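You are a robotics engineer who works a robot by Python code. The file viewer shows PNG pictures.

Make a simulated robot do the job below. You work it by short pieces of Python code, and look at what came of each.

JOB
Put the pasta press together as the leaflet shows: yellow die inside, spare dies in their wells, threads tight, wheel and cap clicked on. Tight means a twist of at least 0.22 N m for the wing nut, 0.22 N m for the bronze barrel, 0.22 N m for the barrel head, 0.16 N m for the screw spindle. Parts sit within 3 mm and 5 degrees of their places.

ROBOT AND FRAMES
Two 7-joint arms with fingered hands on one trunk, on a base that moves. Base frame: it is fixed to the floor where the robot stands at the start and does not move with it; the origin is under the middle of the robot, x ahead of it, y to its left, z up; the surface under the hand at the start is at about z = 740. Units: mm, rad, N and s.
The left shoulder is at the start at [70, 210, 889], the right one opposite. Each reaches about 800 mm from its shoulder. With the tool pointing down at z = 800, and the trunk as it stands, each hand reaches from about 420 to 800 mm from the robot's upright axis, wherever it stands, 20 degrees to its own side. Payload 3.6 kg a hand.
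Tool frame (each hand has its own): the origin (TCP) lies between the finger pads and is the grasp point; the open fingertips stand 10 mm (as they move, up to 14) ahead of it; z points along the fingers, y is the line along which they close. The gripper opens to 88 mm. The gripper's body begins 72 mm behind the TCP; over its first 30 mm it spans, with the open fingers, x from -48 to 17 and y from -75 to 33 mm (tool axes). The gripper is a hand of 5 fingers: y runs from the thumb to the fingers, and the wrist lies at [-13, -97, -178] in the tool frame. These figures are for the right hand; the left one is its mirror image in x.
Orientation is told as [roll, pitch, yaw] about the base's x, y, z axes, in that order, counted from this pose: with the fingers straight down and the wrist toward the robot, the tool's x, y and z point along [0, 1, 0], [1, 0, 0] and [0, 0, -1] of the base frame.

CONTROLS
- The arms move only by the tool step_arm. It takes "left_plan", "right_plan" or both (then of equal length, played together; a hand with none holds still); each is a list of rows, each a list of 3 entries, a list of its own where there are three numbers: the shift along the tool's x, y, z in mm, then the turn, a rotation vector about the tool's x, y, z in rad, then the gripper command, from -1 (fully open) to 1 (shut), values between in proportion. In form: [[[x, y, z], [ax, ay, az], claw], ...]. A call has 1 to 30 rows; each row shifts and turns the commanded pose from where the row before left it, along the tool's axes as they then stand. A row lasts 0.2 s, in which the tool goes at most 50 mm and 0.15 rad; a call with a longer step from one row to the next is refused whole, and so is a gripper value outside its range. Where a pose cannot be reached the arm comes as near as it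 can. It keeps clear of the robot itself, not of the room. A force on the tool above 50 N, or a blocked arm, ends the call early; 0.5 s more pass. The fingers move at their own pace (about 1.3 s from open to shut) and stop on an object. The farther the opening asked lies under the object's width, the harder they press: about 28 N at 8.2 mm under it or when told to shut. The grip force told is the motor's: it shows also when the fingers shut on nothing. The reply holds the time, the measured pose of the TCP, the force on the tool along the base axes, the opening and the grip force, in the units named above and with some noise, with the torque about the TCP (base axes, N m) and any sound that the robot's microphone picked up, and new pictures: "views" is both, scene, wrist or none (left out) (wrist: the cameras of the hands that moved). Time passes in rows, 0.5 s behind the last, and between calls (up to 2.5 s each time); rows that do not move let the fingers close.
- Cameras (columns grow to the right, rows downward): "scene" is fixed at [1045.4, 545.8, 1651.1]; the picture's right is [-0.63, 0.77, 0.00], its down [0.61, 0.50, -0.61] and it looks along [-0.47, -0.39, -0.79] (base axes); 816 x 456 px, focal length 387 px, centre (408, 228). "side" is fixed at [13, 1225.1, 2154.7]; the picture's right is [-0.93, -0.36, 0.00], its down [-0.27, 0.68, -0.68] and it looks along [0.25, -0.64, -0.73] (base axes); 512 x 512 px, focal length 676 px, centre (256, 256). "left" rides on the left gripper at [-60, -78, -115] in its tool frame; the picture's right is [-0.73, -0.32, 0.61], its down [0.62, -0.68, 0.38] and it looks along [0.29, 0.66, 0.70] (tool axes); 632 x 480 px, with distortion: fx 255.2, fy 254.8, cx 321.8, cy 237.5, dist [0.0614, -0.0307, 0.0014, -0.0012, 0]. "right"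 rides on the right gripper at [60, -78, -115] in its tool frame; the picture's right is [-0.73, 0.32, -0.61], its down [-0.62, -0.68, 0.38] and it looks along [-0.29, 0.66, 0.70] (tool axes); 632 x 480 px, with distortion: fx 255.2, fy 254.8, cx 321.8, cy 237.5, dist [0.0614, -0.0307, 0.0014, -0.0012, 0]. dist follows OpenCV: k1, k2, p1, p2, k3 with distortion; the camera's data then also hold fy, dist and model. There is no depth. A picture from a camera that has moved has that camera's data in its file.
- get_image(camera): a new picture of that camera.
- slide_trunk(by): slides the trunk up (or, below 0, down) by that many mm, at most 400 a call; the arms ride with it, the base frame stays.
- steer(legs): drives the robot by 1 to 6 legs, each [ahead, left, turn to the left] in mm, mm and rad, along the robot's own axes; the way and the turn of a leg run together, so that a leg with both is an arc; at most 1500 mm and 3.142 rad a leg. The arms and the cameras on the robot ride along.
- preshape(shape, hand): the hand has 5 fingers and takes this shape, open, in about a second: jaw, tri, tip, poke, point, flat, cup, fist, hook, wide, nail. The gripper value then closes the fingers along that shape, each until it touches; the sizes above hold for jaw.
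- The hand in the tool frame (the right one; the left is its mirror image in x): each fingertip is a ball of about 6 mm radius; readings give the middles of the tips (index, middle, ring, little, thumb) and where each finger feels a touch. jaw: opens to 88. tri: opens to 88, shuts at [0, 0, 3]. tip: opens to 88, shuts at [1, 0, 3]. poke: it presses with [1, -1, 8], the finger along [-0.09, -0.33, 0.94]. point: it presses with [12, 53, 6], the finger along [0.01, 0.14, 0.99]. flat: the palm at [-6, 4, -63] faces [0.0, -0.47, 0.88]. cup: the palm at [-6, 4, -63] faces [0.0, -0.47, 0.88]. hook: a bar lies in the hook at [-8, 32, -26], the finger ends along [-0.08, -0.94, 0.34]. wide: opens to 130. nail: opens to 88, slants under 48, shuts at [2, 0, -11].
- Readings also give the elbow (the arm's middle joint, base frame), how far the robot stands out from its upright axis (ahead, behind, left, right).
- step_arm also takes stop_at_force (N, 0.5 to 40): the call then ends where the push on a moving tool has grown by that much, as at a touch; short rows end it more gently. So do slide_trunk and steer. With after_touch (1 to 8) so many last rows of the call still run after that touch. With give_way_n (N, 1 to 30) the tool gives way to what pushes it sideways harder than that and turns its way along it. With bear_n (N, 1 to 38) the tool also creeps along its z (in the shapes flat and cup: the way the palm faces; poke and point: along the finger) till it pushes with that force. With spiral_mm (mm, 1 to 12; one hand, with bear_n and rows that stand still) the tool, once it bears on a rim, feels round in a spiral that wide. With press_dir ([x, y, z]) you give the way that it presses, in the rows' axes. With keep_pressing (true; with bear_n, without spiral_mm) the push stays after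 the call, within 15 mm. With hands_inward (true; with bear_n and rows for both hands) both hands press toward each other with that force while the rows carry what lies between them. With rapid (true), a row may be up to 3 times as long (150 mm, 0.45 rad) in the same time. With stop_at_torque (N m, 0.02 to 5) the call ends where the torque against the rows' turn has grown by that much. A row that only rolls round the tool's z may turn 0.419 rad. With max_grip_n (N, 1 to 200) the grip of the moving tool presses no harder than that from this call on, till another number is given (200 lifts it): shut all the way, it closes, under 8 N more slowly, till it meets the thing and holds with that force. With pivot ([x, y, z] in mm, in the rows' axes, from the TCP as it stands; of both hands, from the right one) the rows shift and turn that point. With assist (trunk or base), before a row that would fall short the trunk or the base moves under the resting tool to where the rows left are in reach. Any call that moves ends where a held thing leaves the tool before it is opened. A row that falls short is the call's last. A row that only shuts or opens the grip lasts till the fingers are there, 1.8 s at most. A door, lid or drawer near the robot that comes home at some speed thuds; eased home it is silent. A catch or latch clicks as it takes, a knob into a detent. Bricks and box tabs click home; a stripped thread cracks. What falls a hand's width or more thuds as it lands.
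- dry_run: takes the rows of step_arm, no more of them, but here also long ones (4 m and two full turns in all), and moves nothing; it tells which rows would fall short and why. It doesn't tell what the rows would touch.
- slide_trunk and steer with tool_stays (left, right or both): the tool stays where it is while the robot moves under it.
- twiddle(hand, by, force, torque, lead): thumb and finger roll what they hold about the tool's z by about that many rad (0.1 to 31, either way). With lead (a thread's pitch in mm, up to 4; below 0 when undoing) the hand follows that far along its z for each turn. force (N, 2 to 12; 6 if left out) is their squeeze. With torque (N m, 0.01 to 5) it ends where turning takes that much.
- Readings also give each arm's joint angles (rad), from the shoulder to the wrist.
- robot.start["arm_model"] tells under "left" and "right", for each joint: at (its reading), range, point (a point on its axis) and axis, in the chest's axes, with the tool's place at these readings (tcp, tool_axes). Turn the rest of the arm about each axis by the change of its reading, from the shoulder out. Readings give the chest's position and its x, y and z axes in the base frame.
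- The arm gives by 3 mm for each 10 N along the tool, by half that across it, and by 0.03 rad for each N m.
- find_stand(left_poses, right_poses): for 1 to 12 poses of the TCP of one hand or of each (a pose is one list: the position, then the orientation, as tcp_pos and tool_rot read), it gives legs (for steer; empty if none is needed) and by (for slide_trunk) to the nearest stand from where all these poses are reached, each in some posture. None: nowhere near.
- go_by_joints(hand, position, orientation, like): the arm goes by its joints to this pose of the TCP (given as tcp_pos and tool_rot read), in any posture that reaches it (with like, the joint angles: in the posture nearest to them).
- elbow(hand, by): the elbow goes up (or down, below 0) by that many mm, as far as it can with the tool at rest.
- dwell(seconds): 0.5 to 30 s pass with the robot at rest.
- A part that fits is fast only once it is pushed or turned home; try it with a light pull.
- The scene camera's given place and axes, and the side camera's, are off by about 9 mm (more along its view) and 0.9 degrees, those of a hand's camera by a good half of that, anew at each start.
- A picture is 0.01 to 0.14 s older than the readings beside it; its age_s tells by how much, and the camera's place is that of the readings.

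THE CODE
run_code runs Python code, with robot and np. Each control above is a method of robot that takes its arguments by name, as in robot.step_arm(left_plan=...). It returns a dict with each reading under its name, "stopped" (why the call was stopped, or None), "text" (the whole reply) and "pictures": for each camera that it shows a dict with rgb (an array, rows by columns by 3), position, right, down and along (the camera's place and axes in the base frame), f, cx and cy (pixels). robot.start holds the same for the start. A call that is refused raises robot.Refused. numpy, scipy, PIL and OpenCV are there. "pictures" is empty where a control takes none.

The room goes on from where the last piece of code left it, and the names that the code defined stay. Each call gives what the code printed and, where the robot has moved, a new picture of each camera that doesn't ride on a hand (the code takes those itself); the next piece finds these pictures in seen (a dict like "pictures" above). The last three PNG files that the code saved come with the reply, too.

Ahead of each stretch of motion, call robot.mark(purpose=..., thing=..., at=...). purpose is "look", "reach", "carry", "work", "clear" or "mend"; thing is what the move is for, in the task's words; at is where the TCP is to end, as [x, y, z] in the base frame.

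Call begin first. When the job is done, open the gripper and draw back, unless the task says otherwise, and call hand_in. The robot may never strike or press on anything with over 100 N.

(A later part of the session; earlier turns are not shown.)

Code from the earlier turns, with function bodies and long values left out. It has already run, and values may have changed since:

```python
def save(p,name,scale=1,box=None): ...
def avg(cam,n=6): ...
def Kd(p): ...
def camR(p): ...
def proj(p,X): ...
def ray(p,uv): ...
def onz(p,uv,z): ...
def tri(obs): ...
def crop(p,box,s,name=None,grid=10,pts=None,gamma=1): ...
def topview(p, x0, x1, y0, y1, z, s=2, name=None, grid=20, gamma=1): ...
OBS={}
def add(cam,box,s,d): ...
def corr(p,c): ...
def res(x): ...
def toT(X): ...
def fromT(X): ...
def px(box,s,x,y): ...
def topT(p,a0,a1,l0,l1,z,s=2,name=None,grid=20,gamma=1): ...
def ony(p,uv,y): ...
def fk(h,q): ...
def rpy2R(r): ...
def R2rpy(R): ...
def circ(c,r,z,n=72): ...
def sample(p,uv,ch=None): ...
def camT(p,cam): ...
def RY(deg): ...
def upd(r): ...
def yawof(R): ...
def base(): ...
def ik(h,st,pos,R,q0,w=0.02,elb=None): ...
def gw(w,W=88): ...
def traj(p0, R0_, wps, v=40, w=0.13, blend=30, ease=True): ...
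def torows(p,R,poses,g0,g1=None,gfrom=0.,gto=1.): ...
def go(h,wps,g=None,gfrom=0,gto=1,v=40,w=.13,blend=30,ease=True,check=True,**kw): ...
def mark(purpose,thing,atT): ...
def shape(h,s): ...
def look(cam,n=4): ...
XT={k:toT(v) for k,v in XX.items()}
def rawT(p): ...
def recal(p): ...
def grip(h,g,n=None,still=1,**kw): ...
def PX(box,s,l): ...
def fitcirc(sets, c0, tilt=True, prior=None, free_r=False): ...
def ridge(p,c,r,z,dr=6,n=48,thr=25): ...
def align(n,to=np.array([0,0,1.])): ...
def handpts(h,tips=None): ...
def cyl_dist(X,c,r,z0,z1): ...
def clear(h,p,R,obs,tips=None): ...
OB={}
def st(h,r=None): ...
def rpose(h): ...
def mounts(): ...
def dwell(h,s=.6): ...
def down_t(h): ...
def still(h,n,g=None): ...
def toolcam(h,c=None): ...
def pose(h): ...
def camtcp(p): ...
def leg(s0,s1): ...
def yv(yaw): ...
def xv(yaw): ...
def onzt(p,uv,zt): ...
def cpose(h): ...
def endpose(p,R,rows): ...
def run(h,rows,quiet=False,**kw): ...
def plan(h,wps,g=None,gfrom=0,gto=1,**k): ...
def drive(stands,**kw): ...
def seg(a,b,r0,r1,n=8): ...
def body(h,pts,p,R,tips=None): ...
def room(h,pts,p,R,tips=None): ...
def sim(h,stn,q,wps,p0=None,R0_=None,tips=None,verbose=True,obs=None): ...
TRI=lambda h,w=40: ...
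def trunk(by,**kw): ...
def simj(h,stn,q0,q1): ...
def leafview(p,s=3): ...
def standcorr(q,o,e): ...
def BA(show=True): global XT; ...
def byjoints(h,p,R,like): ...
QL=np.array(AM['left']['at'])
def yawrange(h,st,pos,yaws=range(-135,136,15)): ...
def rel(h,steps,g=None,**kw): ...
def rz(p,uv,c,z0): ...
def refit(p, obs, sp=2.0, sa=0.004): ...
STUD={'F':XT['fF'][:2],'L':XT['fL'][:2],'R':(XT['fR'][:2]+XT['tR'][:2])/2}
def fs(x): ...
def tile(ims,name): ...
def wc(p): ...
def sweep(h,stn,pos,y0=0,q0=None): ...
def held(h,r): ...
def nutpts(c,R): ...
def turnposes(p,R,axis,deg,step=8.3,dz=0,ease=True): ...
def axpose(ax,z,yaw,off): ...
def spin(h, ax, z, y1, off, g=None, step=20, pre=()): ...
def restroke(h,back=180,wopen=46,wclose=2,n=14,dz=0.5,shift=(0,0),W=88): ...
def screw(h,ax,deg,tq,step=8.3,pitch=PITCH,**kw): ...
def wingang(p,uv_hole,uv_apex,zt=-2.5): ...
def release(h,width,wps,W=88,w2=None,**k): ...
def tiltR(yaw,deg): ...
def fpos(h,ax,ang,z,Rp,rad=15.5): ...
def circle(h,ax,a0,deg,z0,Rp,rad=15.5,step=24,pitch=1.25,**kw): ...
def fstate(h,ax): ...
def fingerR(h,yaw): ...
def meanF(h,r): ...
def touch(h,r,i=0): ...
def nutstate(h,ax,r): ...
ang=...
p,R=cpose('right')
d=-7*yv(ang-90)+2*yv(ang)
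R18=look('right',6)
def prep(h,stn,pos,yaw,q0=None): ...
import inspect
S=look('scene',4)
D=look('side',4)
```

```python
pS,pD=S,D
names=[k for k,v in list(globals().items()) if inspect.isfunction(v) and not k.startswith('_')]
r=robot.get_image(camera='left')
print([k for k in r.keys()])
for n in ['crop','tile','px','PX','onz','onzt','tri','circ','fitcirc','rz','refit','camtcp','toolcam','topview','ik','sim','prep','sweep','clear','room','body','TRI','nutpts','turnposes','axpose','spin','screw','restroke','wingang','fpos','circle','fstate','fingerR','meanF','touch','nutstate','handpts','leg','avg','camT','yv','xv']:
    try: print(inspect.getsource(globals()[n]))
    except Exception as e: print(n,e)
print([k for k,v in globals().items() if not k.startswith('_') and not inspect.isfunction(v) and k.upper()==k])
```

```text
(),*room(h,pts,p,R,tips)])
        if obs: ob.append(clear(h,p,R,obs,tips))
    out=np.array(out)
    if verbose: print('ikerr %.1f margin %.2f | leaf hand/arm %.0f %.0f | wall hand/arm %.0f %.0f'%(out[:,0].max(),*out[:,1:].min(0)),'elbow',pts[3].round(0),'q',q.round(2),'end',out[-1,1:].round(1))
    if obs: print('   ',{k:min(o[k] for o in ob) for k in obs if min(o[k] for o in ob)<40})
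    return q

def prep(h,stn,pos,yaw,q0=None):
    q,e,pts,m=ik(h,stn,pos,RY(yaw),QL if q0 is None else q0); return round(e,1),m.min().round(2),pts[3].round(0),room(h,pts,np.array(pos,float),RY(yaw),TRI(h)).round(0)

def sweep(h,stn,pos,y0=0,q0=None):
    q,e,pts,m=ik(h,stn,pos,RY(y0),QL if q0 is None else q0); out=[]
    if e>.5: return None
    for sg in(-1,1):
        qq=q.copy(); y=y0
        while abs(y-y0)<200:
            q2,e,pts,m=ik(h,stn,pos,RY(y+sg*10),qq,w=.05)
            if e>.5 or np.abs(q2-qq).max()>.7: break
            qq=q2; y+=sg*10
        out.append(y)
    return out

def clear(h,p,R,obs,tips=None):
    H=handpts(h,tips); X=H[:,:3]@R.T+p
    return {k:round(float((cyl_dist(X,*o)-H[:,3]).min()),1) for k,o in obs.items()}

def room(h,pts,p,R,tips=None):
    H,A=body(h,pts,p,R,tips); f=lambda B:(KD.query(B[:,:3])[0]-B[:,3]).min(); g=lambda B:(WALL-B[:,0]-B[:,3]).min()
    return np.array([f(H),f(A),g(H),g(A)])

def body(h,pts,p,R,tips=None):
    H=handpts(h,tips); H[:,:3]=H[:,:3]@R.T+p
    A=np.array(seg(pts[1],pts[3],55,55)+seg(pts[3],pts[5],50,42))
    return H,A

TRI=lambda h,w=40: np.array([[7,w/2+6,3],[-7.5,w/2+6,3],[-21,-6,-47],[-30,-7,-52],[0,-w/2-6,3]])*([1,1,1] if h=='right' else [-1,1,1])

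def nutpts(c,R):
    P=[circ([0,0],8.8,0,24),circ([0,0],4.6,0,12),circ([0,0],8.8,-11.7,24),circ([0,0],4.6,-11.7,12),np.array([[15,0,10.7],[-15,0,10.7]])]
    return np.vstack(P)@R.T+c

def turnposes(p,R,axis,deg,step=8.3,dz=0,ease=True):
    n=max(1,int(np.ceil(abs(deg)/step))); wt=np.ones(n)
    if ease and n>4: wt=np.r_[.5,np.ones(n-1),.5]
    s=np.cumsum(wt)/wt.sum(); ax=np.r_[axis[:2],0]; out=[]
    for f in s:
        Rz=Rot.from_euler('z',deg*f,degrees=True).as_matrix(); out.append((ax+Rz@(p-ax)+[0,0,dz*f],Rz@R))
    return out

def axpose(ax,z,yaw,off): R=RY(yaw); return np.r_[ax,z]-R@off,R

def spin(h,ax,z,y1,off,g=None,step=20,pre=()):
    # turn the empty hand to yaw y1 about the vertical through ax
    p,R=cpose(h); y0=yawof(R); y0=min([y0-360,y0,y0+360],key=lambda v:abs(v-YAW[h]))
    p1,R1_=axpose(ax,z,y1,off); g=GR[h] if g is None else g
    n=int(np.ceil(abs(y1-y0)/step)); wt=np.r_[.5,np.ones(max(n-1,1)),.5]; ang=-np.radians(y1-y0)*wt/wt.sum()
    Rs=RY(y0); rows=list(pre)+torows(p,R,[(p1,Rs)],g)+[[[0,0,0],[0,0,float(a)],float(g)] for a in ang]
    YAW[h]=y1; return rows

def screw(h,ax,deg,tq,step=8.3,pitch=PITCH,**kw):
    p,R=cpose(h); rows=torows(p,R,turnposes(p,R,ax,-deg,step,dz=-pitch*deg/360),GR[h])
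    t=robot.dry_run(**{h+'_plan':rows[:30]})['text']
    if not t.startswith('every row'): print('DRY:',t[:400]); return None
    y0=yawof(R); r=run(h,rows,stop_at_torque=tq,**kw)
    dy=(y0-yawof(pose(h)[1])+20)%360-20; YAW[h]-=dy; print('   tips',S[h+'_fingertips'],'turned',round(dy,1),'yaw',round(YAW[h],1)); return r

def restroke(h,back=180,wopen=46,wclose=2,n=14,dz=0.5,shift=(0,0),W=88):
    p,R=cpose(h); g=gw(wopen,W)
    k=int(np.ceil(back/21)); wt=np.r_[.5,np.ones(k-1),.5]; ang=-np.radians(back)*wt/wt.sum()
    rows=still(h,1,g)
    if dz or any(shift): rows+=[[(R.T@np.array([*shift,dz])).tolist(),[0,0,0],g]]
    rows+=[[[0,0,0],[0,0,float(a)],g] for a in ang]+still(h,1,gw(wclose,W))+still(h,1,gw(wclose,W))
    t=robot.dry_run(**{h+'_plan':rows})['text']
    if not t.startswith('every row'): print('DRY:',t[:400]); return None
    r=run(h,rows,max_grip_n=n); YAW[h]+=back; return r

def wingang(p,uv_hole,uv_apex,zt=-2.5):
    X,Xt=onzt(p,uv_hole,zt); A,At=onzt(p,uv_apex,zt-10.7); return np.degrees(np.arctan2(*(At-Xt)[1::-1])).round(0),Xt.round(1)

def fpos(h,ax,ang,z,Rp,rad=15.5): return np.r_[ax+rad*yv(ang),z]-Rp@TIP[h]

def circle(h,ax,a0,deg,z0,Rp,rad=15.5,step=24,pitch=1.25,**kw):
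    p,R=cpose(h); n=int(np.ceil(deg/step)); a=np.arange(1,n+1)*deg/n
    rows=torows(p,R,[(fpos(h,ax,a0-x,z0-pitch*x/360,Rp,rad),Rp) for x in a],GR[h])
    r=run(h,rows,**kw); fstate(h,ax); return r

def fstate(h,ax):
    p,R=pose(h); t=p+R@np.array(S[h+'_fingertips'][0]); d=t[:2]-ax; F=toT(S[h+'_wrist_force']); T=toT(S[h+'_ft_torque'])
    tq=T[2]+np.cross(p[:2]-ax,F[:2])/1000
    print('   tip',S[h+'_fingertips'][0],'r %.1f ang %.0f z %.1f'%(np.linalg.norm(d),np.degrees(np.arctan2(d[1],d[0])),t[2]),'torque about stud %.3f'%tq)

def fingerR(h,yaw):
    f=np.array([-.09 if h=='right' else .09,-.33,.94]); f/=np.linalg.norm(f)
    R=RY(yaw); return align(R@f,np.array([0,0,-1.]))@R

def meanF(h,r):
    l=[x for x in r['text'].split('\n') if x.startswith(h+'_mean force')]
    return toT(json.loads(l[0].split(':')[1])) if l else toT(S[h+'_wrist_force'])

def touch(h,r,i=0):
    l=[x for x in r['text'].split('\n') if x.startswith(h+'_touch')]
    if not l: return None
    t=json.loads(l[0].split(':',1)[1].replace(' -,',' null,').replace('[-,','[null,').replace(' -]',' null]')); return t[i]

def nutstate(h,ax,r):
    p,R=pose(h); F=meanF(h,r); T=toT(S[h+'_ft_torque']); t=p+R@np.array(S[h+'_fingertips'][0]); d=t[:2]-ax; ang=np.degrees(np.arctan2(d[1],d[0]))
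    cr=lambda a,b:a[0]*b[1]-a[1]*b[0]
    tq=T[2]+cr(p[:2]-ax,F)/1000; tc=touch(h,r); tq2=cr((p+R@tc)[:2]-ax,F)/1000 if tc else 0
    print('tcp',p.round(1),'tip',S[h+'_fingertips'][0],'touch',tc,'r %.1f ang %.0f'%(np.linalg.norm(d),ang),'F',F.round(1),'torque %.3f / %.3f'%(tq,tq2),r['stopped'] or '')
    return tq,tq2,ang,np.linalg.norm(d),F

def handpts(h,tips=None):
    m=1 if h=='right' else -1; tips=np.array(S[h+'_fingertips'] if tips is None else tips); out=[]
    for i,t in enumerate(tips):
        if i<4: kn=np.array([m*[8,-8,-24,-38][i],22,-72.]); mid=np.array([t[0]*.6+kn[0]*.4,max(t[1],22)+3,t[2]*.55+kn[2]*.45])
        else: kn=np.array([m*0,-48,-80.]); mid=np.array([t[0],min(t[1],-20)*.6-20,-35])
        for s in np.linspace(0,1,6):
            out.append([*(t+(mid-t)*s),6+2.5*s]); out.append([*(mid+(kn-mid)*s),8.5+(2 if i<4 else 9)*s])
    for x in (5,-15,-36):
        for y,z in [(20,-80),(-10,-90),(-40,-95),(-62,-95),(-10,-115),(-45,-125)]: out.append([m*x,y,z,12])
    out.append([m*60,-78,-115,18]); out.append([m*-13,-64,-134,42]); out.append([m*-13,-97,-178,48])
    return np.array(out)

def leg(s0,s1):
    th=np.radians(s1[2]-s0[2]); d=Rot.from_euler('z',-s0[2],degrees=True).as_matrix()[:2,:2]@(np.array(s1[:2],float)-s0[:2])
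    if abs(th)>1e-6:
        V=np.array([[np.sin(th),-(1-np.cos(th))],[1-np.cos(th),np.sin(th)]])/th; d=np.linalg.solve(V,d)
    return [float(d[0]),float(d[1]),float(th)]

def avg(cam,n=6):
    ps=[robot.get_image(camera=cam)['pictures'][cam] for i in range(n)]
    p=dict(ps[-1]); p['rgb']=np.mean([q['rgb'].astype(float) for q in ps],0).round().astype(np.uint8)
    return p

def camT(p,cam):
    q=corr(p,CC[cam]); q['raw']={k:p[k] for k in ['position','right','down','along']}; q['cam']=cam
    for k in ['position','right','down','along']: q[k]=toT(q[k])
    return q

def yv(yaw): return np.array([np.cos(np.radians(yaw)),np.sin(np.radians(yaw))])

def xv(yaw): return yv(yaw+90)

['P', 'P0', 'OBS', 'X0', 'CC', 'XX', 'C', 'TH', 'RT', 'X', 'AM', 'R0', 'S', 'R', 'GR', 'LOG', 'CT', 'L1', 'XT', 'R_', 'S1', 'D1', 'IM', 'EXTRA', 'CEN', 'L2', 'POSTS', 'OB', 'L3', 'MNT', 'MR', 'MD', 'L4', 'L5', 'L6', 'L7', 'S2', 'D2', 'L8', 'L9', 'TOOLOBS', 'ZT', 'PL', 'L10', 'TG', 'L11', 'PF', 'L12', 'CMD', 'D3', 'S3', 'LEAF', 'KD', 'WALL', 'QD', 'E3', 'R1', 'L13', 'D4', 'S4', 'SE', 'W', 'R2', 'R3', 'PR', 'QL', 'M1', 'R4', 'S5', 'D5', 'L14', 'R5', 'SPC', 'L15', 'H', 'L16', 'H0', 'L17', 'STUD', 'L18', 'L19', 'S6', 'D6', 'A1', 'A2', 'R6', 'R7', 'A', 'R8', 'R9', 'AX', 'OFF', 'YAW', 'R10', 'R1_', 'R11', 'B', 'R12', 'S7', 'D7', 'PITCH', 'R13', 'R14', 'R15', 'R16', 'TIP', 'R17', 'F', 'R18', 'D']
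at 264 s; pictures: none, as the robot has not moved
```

```python
r=robot.get_image(camera='left')
print([k for k in r.keys()])
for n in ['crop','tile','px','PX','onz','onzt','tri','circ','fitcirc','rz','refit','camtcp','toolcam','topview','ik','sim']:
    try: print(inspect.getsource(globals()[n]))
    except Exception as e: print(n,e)
print(XT)
```

```text
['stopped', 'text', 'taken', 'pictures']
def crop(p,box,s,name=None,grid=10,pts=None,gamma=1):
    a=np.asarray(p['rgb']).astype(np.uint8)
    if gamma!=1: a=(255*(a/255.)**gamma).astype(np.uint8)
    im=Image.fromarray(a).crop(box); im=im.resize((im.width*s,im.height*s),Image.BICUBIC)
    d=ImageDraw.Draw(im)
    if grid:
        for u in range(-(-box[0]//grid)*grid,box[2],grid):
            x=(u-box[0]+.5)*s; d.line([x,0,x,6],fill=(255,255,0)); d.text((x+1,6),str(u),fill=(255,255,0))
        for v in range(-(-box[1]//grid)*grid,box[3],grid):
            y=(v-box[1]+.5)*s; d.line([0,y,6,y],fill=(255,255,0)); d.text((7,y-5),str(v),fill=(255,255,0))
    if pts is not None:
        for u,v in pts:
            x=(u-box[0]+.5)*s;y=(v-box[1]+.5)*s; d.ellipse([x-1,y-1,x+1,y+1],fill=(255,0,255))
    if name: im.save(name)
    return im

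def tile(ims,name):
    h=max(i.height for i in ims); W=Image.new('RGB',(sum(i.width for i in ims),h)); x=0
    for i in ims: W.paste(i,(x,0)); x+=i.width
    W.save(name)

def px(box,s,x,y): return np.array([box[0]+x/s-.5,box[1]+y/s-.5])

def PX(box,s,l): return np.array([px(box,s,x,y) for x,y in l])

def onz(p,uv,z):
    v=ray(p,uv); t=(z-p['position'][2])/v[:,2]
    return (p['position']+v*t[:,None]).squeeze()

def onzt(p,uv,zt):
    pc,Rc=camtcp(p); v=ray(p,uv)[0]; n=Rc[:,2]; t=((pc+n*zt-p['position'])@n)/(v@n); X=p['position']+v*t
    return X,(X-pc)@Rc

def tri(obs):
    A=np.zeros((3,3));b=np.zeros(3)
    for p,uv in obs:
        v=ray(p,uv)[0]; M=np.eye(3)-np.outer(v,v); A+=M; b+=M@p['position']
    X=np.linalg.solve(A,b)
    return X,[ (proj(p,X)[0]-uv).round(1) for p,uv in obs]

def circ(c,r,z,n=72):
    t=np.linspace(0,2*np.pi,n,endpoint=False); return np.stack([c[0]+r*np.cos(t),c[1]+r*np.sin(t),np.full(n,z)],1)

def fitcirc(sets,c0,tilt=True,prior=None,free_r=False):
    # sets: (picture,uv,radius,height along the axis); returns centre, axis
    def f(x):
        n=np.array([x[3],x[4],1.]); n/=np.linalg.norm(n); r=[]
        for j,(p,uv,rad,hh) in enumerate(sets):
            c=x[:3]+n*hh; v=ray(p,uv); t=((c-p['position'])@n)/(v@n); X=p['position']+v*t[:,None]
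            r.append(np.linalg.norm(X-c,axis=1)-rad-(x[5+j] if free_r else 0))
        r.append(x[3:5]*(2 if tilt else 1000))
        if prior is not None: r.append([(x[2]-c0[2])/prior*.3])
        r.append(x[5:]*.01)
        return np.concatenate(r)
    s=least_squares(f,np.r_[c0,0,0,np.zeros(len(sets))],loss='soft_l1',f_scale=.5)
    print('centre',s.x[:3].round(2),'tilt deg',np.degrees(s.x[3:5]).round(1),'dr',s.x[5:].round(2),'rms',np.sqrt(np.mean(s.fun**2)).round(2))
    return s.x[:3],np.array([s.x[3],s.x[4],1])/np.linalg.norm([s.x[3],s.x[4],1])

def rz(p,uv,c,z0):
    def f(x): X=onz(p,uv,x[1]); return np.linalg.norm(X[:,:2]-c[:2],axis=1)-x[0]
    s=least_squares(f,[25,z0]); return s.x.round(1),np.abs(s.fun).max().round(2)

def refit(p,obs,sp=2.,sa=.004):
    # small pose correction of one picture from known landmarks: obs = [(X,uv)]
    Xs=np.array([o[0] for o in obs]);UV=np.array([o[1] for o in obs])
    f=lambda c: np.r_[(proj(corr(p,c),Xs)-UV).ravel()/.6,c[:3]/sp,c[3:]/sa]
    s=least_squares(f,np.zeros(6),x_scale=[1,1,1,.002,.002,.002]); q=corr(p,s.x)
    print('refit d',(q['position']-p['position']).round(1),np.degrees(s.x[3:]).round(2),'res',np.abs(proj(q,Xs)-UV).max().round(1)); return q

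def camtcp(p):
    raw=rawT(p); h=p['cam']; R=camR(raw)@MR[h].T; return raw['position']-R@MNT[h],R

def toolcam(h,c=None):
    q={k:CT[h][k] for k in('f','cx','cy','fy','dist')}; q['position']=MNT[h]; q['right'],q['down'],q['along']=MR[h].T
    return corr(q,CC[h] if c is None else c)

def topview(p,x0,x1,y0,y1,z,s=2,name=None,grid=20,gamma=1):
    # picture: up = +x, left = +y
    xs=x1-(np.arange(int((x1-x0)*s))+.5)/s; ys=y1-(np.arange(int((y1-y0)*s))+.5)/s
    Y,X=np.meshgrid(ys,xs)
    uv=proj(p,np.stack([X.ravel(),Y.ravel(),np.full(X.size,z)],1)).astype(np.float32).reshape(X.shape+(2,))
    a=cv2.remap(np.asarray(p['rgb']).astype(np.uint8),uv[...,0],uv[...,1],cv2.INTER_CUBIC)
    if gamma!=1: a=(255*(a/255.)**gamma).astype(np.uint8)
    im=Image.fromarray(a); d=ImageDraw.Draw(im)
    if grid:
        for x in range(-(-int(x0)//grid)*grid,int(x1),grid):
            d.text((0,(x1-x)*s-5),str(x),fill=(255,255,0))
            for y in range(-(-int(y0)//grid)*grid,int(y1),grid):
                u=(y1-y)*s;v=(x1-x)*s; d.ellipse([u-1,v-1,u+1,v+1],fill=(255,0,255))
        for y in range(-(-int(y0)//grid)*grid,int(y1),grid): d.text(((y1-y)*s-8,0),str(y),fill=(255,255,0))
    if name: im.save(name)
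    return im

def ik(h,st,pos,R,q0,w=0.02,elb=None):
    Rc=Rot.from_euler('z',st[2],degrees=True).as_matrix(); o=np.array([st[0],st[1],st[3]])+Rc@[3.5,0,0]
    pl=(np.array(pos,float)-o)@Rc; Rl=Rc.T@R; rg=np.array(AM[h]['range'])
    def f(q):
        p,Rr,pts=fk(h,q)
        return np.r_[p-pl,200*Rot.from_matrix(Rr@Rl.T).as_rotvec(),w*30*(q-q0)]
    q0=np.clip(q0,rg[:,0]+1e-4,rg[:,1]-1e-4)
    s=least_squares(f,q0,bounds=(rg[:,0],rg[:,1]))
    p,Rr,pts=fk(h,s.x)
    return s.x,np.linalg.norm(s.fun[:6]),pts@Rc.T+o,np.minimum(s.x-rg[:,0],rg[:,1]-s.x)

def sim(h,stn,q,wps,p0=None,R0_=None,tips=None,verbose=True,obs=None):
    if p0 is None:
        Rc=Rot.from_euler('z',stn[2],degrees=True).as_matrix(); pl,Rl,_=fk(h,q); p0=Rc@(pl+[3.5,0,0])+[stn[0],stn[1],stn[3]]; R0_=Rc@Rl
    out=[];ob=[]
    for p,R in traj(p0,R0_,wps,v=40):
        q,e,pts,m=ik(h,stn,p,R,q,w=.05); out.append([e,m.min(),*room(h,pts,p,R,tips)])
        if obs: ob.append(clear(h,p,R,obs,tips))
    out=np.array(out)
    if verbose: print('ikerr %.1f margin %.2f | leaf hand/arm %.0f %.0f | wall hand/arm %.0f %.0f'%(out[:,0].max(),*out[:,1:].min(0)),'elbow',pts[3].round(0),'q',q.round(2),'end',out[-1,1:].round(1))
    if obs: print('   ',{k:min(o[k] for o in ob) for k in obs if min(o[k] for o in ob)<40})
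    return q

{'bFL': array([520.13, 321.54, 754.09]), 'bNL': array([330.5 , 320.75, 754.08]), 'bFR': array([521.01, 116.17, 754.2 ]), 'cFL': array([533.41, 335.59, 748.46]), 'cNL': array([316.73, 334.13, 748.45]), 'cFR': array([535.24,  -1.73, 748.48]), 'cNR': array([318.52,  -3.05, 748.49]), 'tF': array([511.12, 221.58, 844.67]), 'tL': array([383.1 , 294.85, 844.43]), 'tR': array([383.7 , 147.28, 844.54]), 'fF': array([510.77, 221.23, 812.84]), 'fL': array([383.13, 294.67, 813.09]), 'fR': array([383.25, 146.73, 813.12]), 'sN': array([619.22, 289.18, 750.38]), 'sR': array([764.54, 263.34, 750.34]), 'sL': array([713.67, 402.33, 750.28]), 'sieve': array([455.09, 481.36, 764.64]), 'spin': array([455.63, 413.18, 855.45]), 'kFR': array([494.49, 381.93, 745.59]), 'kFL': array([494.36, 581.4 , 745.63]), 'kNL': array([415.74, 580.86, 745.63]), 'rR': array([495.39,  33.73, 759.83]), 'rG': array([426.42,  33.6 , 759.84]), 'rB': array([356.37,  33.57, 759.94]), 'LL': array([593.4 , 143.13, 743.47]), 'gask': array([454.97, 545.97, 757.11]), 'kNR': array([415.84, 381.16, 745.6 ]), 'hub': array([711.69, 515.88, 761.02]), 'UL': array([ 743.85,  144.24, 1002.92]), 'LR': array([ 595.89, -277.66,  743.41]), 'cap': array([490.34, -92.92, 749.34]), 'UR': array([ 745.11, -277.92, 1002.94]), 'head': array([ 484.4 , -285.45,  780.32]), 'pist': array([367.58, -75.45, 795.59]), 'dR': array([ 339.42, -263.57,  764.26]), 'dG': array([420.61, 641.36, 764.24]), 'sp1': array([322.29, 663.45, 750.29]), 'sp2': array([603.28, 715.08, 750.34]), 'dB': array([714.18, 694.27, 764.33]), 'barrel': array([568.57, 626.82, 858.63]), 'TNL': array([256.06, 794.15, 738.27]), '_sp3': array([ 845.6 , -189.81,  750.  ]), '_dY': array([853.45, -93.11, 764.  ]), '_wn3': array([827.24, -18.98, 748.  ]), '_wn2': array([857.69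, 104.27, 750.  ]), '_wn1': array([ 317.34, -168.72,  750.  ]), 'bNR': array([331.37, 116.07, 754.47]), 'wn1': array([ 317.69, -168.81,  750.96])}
at 264 s; pictures: none, as the robot has not moved
```

```python
S={}
r=upd(robot.dwell(seconds=0.5)); print(r['text'])
st('left'); st('right'); print(base())
box=(215,170,285,250)
crop(pS,box,10,'a.png',pts=np.vstack([proj(pS,np.array(x)) for x in [(858.8,103.5,750),(826.6,-22.4,749),(853,-93,764)]]))
print(OBS if not isinstance(OBS,dict) else list(OBS.keys())); print(OB)
```

```text
t: 264.8
left_tcp_pos: [554.0, 233.2, 1074.2]
left_tool_rot: [0.003, 0.002, -0.55]
left_wrist_force: [0.7, -0.6, 0.2]
left_mean force: [0.02, -0.17, 0.27]
left_ft_torque: [0.02, 0.03, 0.04]
left_gripper_width: 50.6
left_grasp_force: 0.1
left_shape: tri
left_fingertips: [[-7.3, 30.5, 3.3], [6.9, 30.6, 3.1], [20.6, -5.5, -45.9], [30.6, -7.6, -51.7], [0.1, -31.1, 3.5]]
left_joint angles: [2.606, 0.925, -2.114, 1.997, 1.77, -1.183, 0.808]
left_elbow: [374.4, 569.9, 1212.5]
right_tcp_pos: [368.4, -208.6, 1052.2]
right_tool_rot: [-0.004, 0.002, -0.375]
right_wrist_force: [0.1, 0.3, -0.8]
right_mean force: [-0.27, -0.46, -0.12]
right_ft_torque: [-0.01, -0.03, -0.01]
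right_gripper_width: 0.1
right_grasp_force: 0.1
right_shape: poke
right_fingertips: [[1.3, 0.4, 2.7], [-6.5, -2.6, -39.8], [-20.9, -5.6, -47.1], [-31.0, -8.3, -51.6], [6.5, -2.7, -34.5]]
right_joint angles: [2.651, 1.204, -2.152, 2.086, 1.611, -1.36, 0.845]
right_elbow: [10.0, -287.7, 1158.8]
trunk travel left (down, up): [-580.0, 360.0]
robot x, y, heading: [44.4, 218.6, -0.355]
stands out: [533.0, 267.0, 515.0, 561.0]
chest position: [46.5, 217.6, 1042.9]
chest axes: [[0.9376, -0.3477, -0.002], [0.3477, 0.9376, 0.0003], [0.0018, -0.001, 1.0]]
left: p=[ 430.1  420.2 1074.1] yaw=-9.9 tilt=[-0.1  0.2] w=50.6 gf=0.1 F=[ 0.9 -0.3  0.2] T=[0.008, 0.035, 0.04] elb=[ 140.  667. 1212.] q=[2.606, 0.925, -2.114, 1.997, 1.77, -1.183, 0.808]
right: p=[ 419.7  -58.5 1051.5] yaw=0.1 tilt=[-0.2 -0.2] w=0.1 gf=0.1 F=[-0.   0.3 -0.8] T=[0.002, -0.032, -0.01] elb=[ 115. -264. 1159.] q=[2.651, 1.204, -2.152, 2.086, 1.611, -1.36, 0.845]
[ -38.73  219.67    1.14 1042.9 ]
['bFL', 'bNL', 'bFR', 'bNR', 'cFL', 'cNL', 'cFR', 'cNR', 'tF', 'tL', 'tR', 'fF', 'fL', 'fR', 'sN', 'sR', 'sL', 'sieve', 'spin', 'kFR', 'kFL', 'kNL', 'rR', 'rG', 'rB', 'LL', 'gask', 'kNR', 'hub', 'UL', 'LR', 'cap', 'UR', 'head', 'pist', 'dR', 'dG', 'sp1', 'sp2', 'dB', 'barrel', 'TNL', 'wn1']
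{'postF': (array([514.3, 220.8]), 12, 749, 814), 'studF': (array([514.3, 220.8]), 4, 814, 846), 'postL': (array([386.5, 294.2]), 12, 749, 814), 'studL': (array([386.5, 294.2]), 4, 814, 846), 'postR': (array([386.8, 146.5]), 12, 749, 814), 'studR': (array([386.8, 146.5]), 4, 814, 846), 'plate': (array([429.3, 220.5]), 200, 740, 749)}
at 265 s; pictures: scene, side, a.png
```

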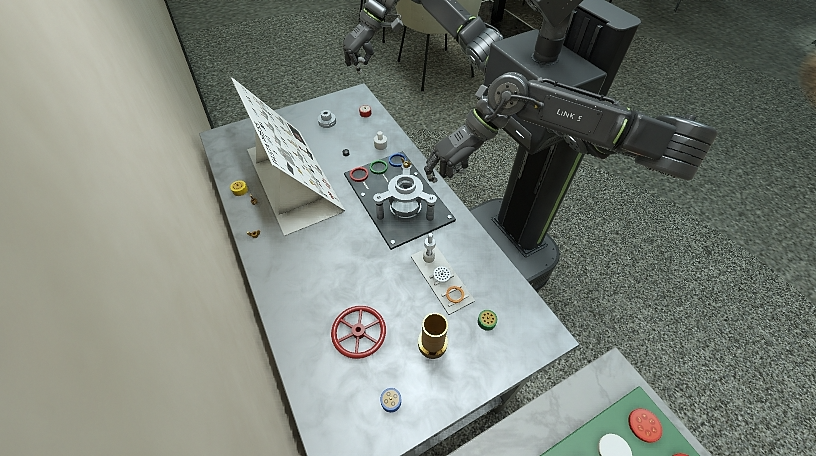

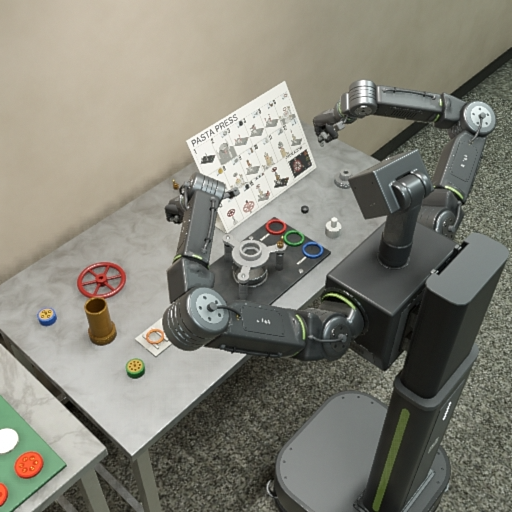

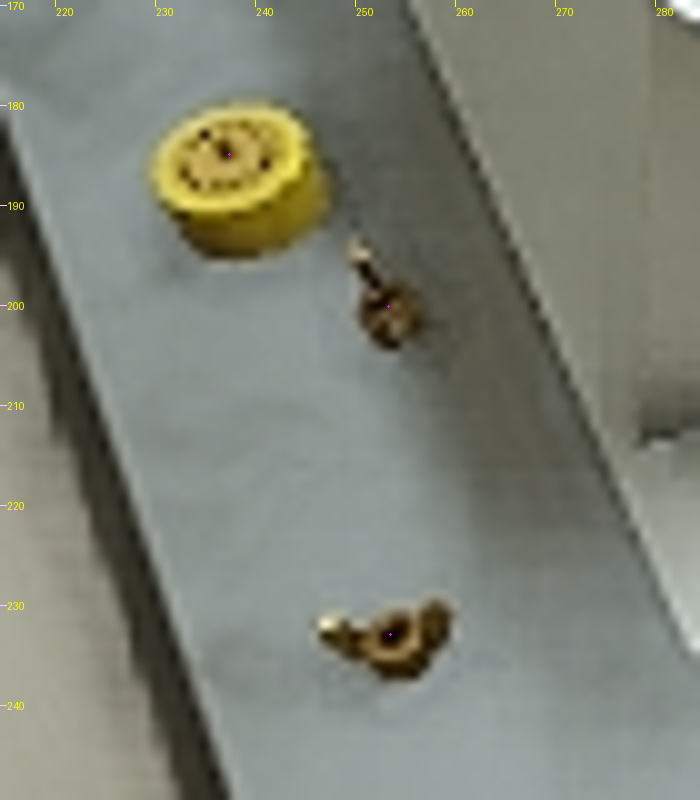

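```python
import linecache
c=np.array([858.8,103.5]); ql=np.array(S['left_joint angles'])
for stn in [(200,200,-20,1043),(180,250,-30,1043),(170,220,-20,1043),(160,200,-15,1043)]:
    for y in (-80,-88):
        print(stn,y,end=' ')
        sim('left',np.array(stn),ql,[([840,190,960],-60),([c[0],c[1]+8,830],y),([*c,795],y),([*c,750],y)],tips=TRI('left'))
```

```text
(200, 200, -20, 1043) -80 ikerr 0.0 margin 0.28 | leaf hand/arm 42 75 | wall hand/arm 19 34 elbow [ 645.  388. 1011.] q [ 1.48  0.49 -1.84  0.98  2.16 -0.76 -0.83] end [ 0.6 65.5 84.8 19.5 33.7]
(200, 200, -20, 1043) -88 ikerr 0.0 margin 0.28 | leaf hand/arm 52 81 | wall hand/arm 14 20 elbow [ 644.  374. 1003.] q [ 1.45  0.44 -1.78  0.86  2.23 -0.89 -1.04] end [ 0.5 63.8 86.7 13.6 20.1]
(180, 250, -30, 1043) -80 ikerr 0.0 margin 0.27 | leaf hand/arm 26 77 | wall hand/arm 19 34 elbow [ 654.  396. 1015.] q [ 1.5   0.61 -1.88  0.97  2.19 -0.73 -0.79] end [ 0.7 65.5 87.4 19.5 33.7]
(180, 250, -30, 1043) -88 ikerr 0.0 margin 0.27 | leaf hand/arm 26 84 | wall hand/arm 14 20 elbow [ 653.  383. 1007.] q [ 1.46  0.57 -1.82  0.85  2.27 -0.85 -1.02] end [ 0.6 63.8 89.4 13.6 20.1]
(170, 220, -20, 1043) -80 ikerr 0.0 margin 0.28 | leaf hand/arm 43 68 | wall hand/arm 19 34 elbow [610. 348. 994.] q [ 1.42  0.29 -1.75  0.58  2.23 -0.91 -1.01] end [ 0.5 65.5 71.7 19.5 33.7]
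(170, 220, -20, 1043) -88 ikerr 1.1 margin 0.16 | leaf hand/arm 51 56 | wall hand/arm 14 20 elbow [595. 295. 984.] q [ 1.39  0.11 -1.68  0.2   2.3  -1.12 -1.31] end [ 0.2 63.8 55.5 13.6 21.6]
(160, 200, -15, 1043) -80 ikerr 7.2 margin 0.16 | leaf hand/arm 42 46 | wall hand/arm 19 36 elbow [571. 292. 984.] q [ 1.39  0.04 -1.68  0.19  2.26 -1.04 -1.21] end [ 0.2 65.5 51.4 19.5 43.6]
(160, 200, -15, 1043) -88 ikerr 16.4 margin 0.16 | leaf hand/arm 51 48 | wall hand/arm 14 30 elbow [572. 293. 985.] q [ 1.39  0.05 -1.67  0.19  2.28 -1.09 -1.34] end [ 0.2 63.8 53.6 13.6 42.5]
at 265 s; pictures: none, as the robot has not moved
```

```python
mark('reach','wing nut',[*c,750.5])
r=drive([(200,200,-20)])
ql=np.array(S['left_joint angles']); p,R=cpose('left'); st('left')
W=[([835,195,960],-60),([c[0]-4,c[1]+12,835],-82),([c[0]-2,c[1],795],-82)]
sim('left',base(),ql,W+[([*c,750],-82)],tips=TRI('left'))
if not r['stopped']:
    r=go('left',W,g=gw(40),blend=60)
    L20=look('left',6); crop(L20,(290,240,400,350),9,'a.png',10,proj(L20,circ(c,9,750.3,24)),gamma=.7)
```

```text
base [ 198.3  200.1  -20.7 1042.7] None []
left: p=[ 712.6  211.2 1074.3] yaw=-31.7 tilt=[-0.1  0.2] w=50.6 gf=0.0 F=[ 0.3 -0.2  0. ] T=[-0.009, -0.004, 0.0] elb=[ 531.  546. 1210.] q=[2.606, 0.925, -2.114, 1.997, 1.77, -1.183, 0.808]
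ikerr 0.0 margin 0.28 | leaf hand/arm 45 77 | wall hand/arm 20 30 elbow [ 645.  385. 1010.] q [ 1.48  0.5  -1.83  0.96  2.19 -0.79 -0.89] end [ 0.6 66.4 85.5 20.  30.3]
left: p=[856.  102.5 795.1] yaw=-82.0 tilt=[-0.2 -0.2] w=40.8 gf=0.1 F=[ 0.4 -0.1  0.1] T=[-0.009, -0.004, 0.01] elb=[ 647.  398. 1040.] q=[1.592, 0.541, -1.871, 1.066, 2.197, -0.815, -0.803]
   >> None ['left zturn: [0.524, -0.524]']
at 270 s; pictures: scene, side, a.png
```

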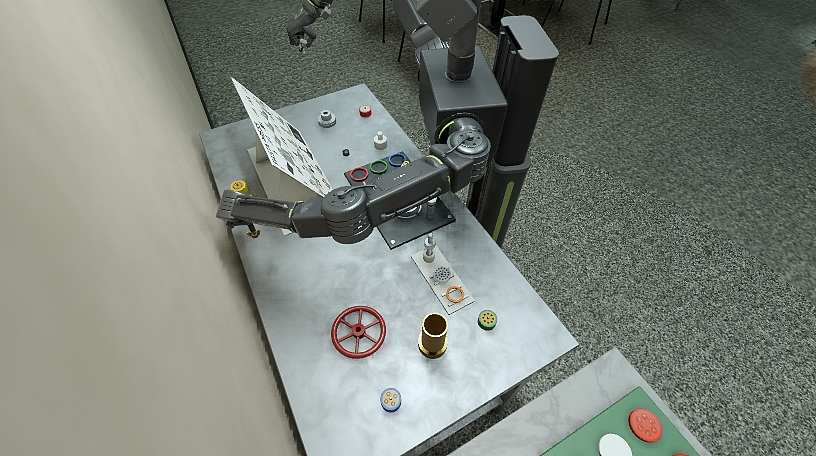

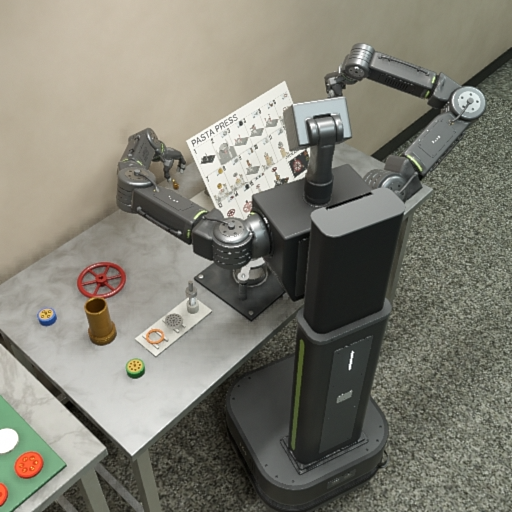

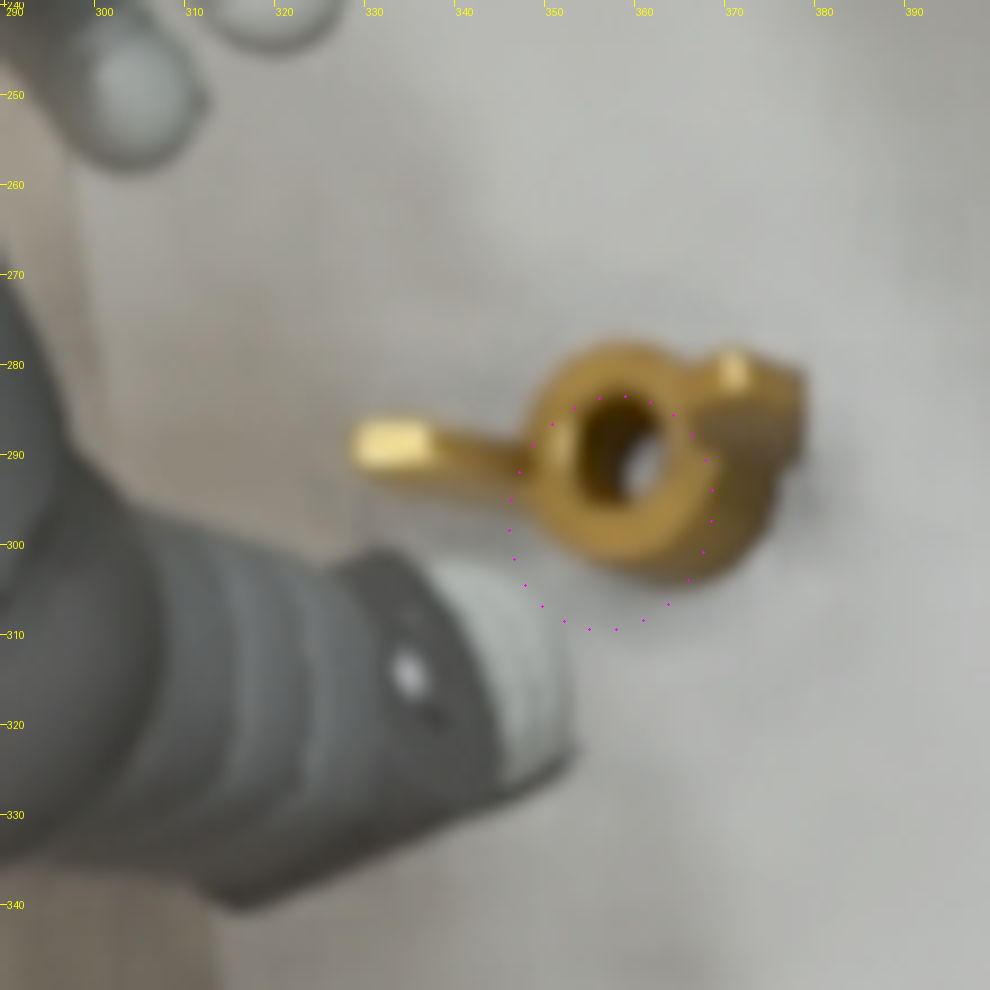

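```python
b=(290,240)
c=onz(L20,px(b,9,622,448),750.3); w1=onz(L20,PX(b,9,[(392,443),(735,372)]),761); print(c,np.degrees(np.arctan2(*(w1[0]-w1[1])[1::-1])),w1,w1.mean(0))
save(L20,'b.png',2)
print(pose('left')[0], camtcp(L20)[0], cpose('left')[0])
```

```text
[856.    99.41 750.3 ] -16.016536181297862 [[869.81  95.24 761.  ]
 [841.2  103.45 761.  ]] [855.5   99.35 761.  ]
[856.01 102.53 795.13] [856.08 102.07 794.86] [856.56 103.21 795.04]
at 270 s; pictures: b.png
```

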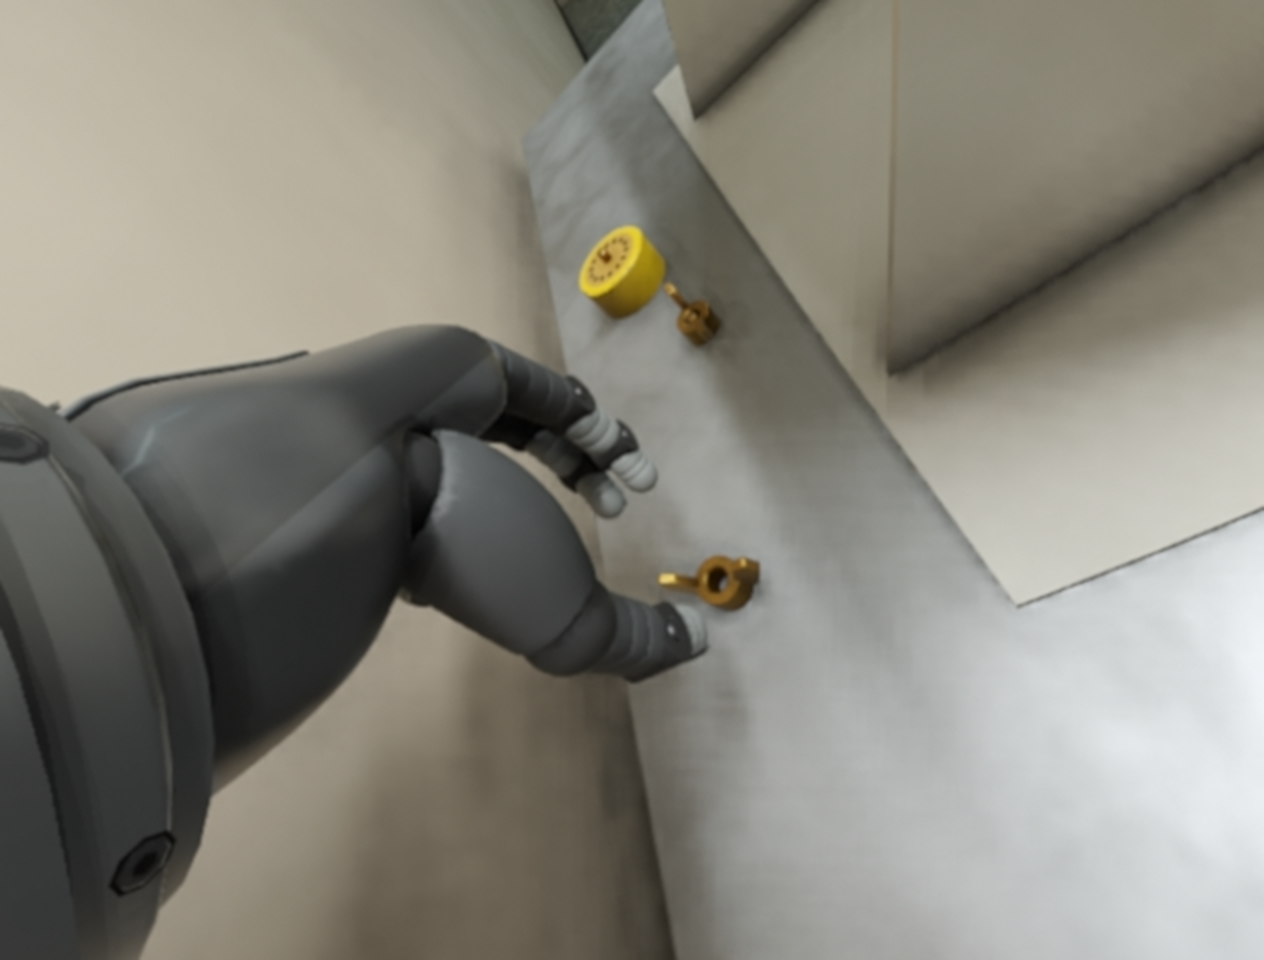

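```python
y=-88; t=c[:2]-1.0*yv(y)
ql=np.array(S['left_joint angles']); sim('left',base(),ql,[([*t,772],y),([*t,750.3],y)],tips=TRI('left'))
r=go('left',[([*t,772],y),([*t,750.2],y)],g=gw(34),v=15,blend=8)
r=grip('left',gw(4),10,still=2)
print(held('left',r),r['text'][-600:] if not held('left',r) else '')
L21=look('left',6); crop(L21,(290,220,390,320),9,'a.png',10,gamma=.7)
```

```text
ikerr 0.0 margin 0.53 | leaf hand/arm 61 77 | wall hand/arm 16 23 elbow [ 645.  375. 1006.] q [ 1.46  0.46 -1.81  0.89  2.25 -0.87 -1.03] end [ 0.5 61.1 83.8 16.4 22.9]
left: p=[856.6 100.8 750.4] yaw=-87.8 tilt=[0.1 0.1] w=34.6 gf=0.0 F=[-0.1 -0.4 -0.5] T=[-0.015, -0.017, -0.01] elb=[ 647.  379. 1005.] q=[1.464, 0.478, -1.794, 0.918, 2.217, -0.867, -1.007]
   >> None ['left_touch: [[-10.6, 23.2, 9.8], -, -, -, -]', 'left zturn: [0.349, -0.524]']
left: p=[856.7 100.7 750.9] yaw=-87.8 tilt=[0.1 0.1] w=9.9 gf=10.0 F=[ 0.5 -0.4  2.3] T=[-0.013, 0.006, 0.03] elb=[ 647.  379. 1005.] q=[1.464, 0.478, -1.792, 0.918, 2.217, -0.867, -1.007]
   >> None ['left_mean force: [-0.24, -0.3, 1.41]', 'left_touch: [[-5.7, 6.6, 5.2], [6.4, 7.7, 3.1], -, -, [-0.5, -9.4, 1.8]]', 'left zturn: [0.349, -0.524]']
   tips [[-7.8, 9.1, 3.9], [8.0, 10.5, 3.0], [20.9, -5.6, -49.8], [30.3, -7.1, -54.6], [-0.7, -13.1, 2.0]]
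True
at 273 s; pictures: scene, side, a.png
```

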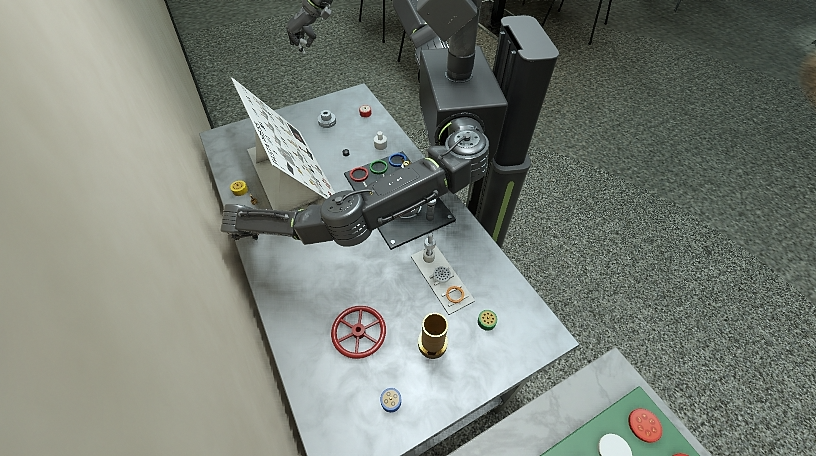

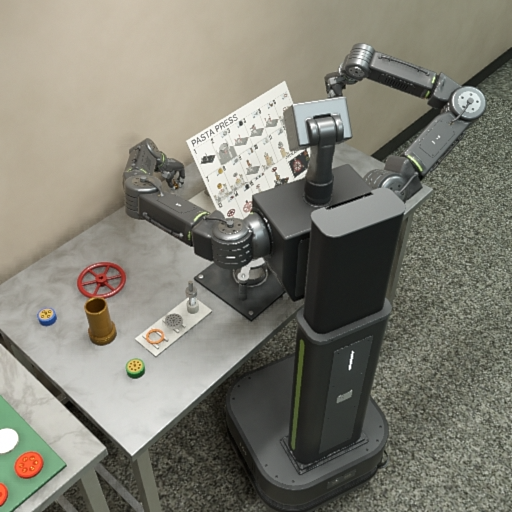

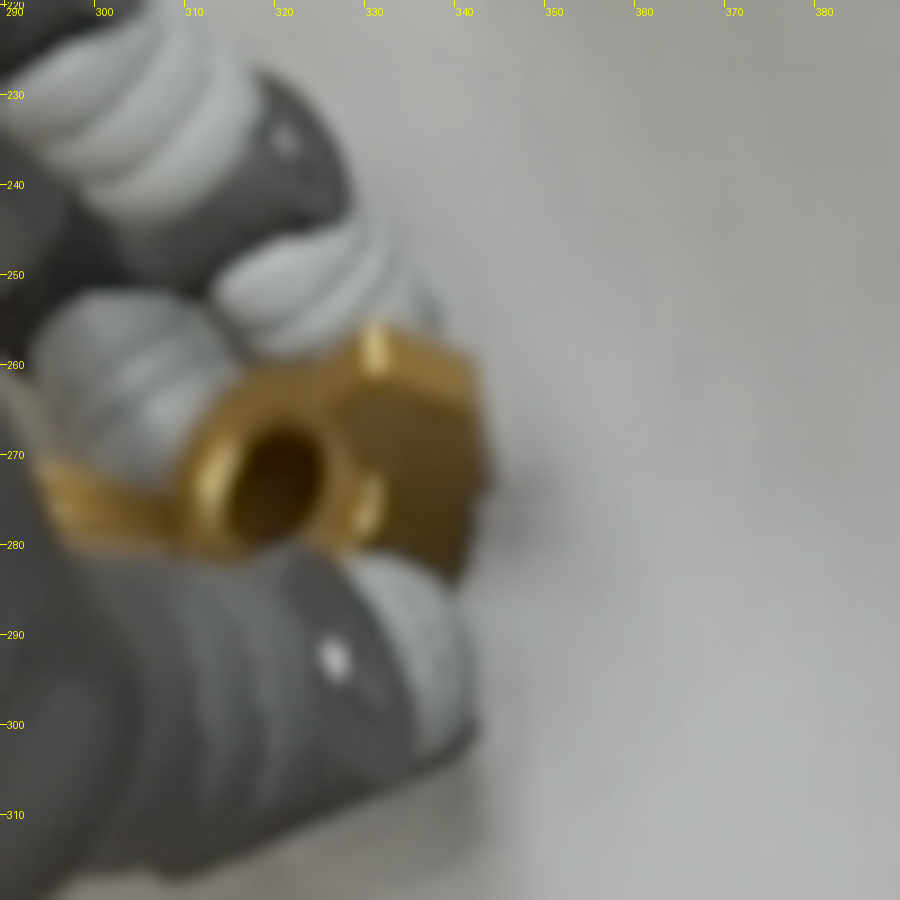

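```python
mark('carry','wing nut',[*STUD['L'],852])
p,R=cpose('left'); ql=np.array(S['left_joint angles'])
W=[(p+[-3,5,50],-86),([815,200,900],-60),([680,225,955],-15)]
q=sim('left',base(),ql,W,tips=TRI('left',10))
stn=np.array([-40,223,1.4,1043])
t2=STUD['L']
q2=sim('left',stn,q,[([385,330,915],60),([*t2,895],90),([*t2,868],90)],tips=TRI('left',10)); print(sweep('left',stn,[*t2,852],90,q2))
r=go('left',W,blend=50)
if held('left',r):
    r=drive([stn[:3]]); st('left',r)
    L22=look('left',4); crop(L22,(200,120,560,460),3,'a.png',20,proj(L22,circ(STUD['L'],15,838,24)),gamma=.8)
```

```text
ikerr 0.0 margin 0.13 | leaf hand/arm 40 79 | wall hand/arm 21 27 elbow [ 558.  551. 1165.] q [ 2.37  1.   -2.11  2.34  1.33 -1.28  1.44] end [  0.1  63.9 192.5 208.4 298.3]
ikerr 0.0 margin 0.00 | leaf hand/arm 243 307 | wall hand/arm 469 517 elbow [ 262.  391. 1237.] q [ 2.33 -0.1  -2.38  1.8   2.19 -1.39  2.84] end [  0.  242.8 307.1 468.9 517.4]
[-50, 120]
left: p=[679.2 225.9 953. ] yaw=-15.1 tilt=[ 0.2 -0.2] w=9.4 gf=10.0 F=[-0.4  0.1 -0.3] T=[0.019, 0.007, -0.02] elb=[ 558.  553. 1168.] q=[2.393, 1.009, -2.136, 2.361, 1.316, -1.267, 1.45]
   >> None ['left_touch: [[-7.0, 5.2, 4.0], [5.4, 6.6, 2.5], -, -, [-2.3, -9.1, 2.3]]', 'left zturn: [2.269, -1.396]']
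base [ -32.3  222.     1.5 1044.5] None []
left: p=[395.4 425.1 953.7] yaw=6.7 tilt=[ 0. -0.] w=8.2 gf=10.3 F=[-0.6  0.5 -0.7] T=[-0.03, -0.033, -0.07] elb=[ 157.  680. 1168.] q=[2.393, 1.005, -2.135, 2.358, 1.323, -1.269, 1.447]
   >> None ['left_touch: [[-6.5, 5.0, 2.6], [4.9, 7.5, 3.8], -, -, [1.3, -8.7, 3.0]]']
at 280 s; pictures: scene, side, a.png
```

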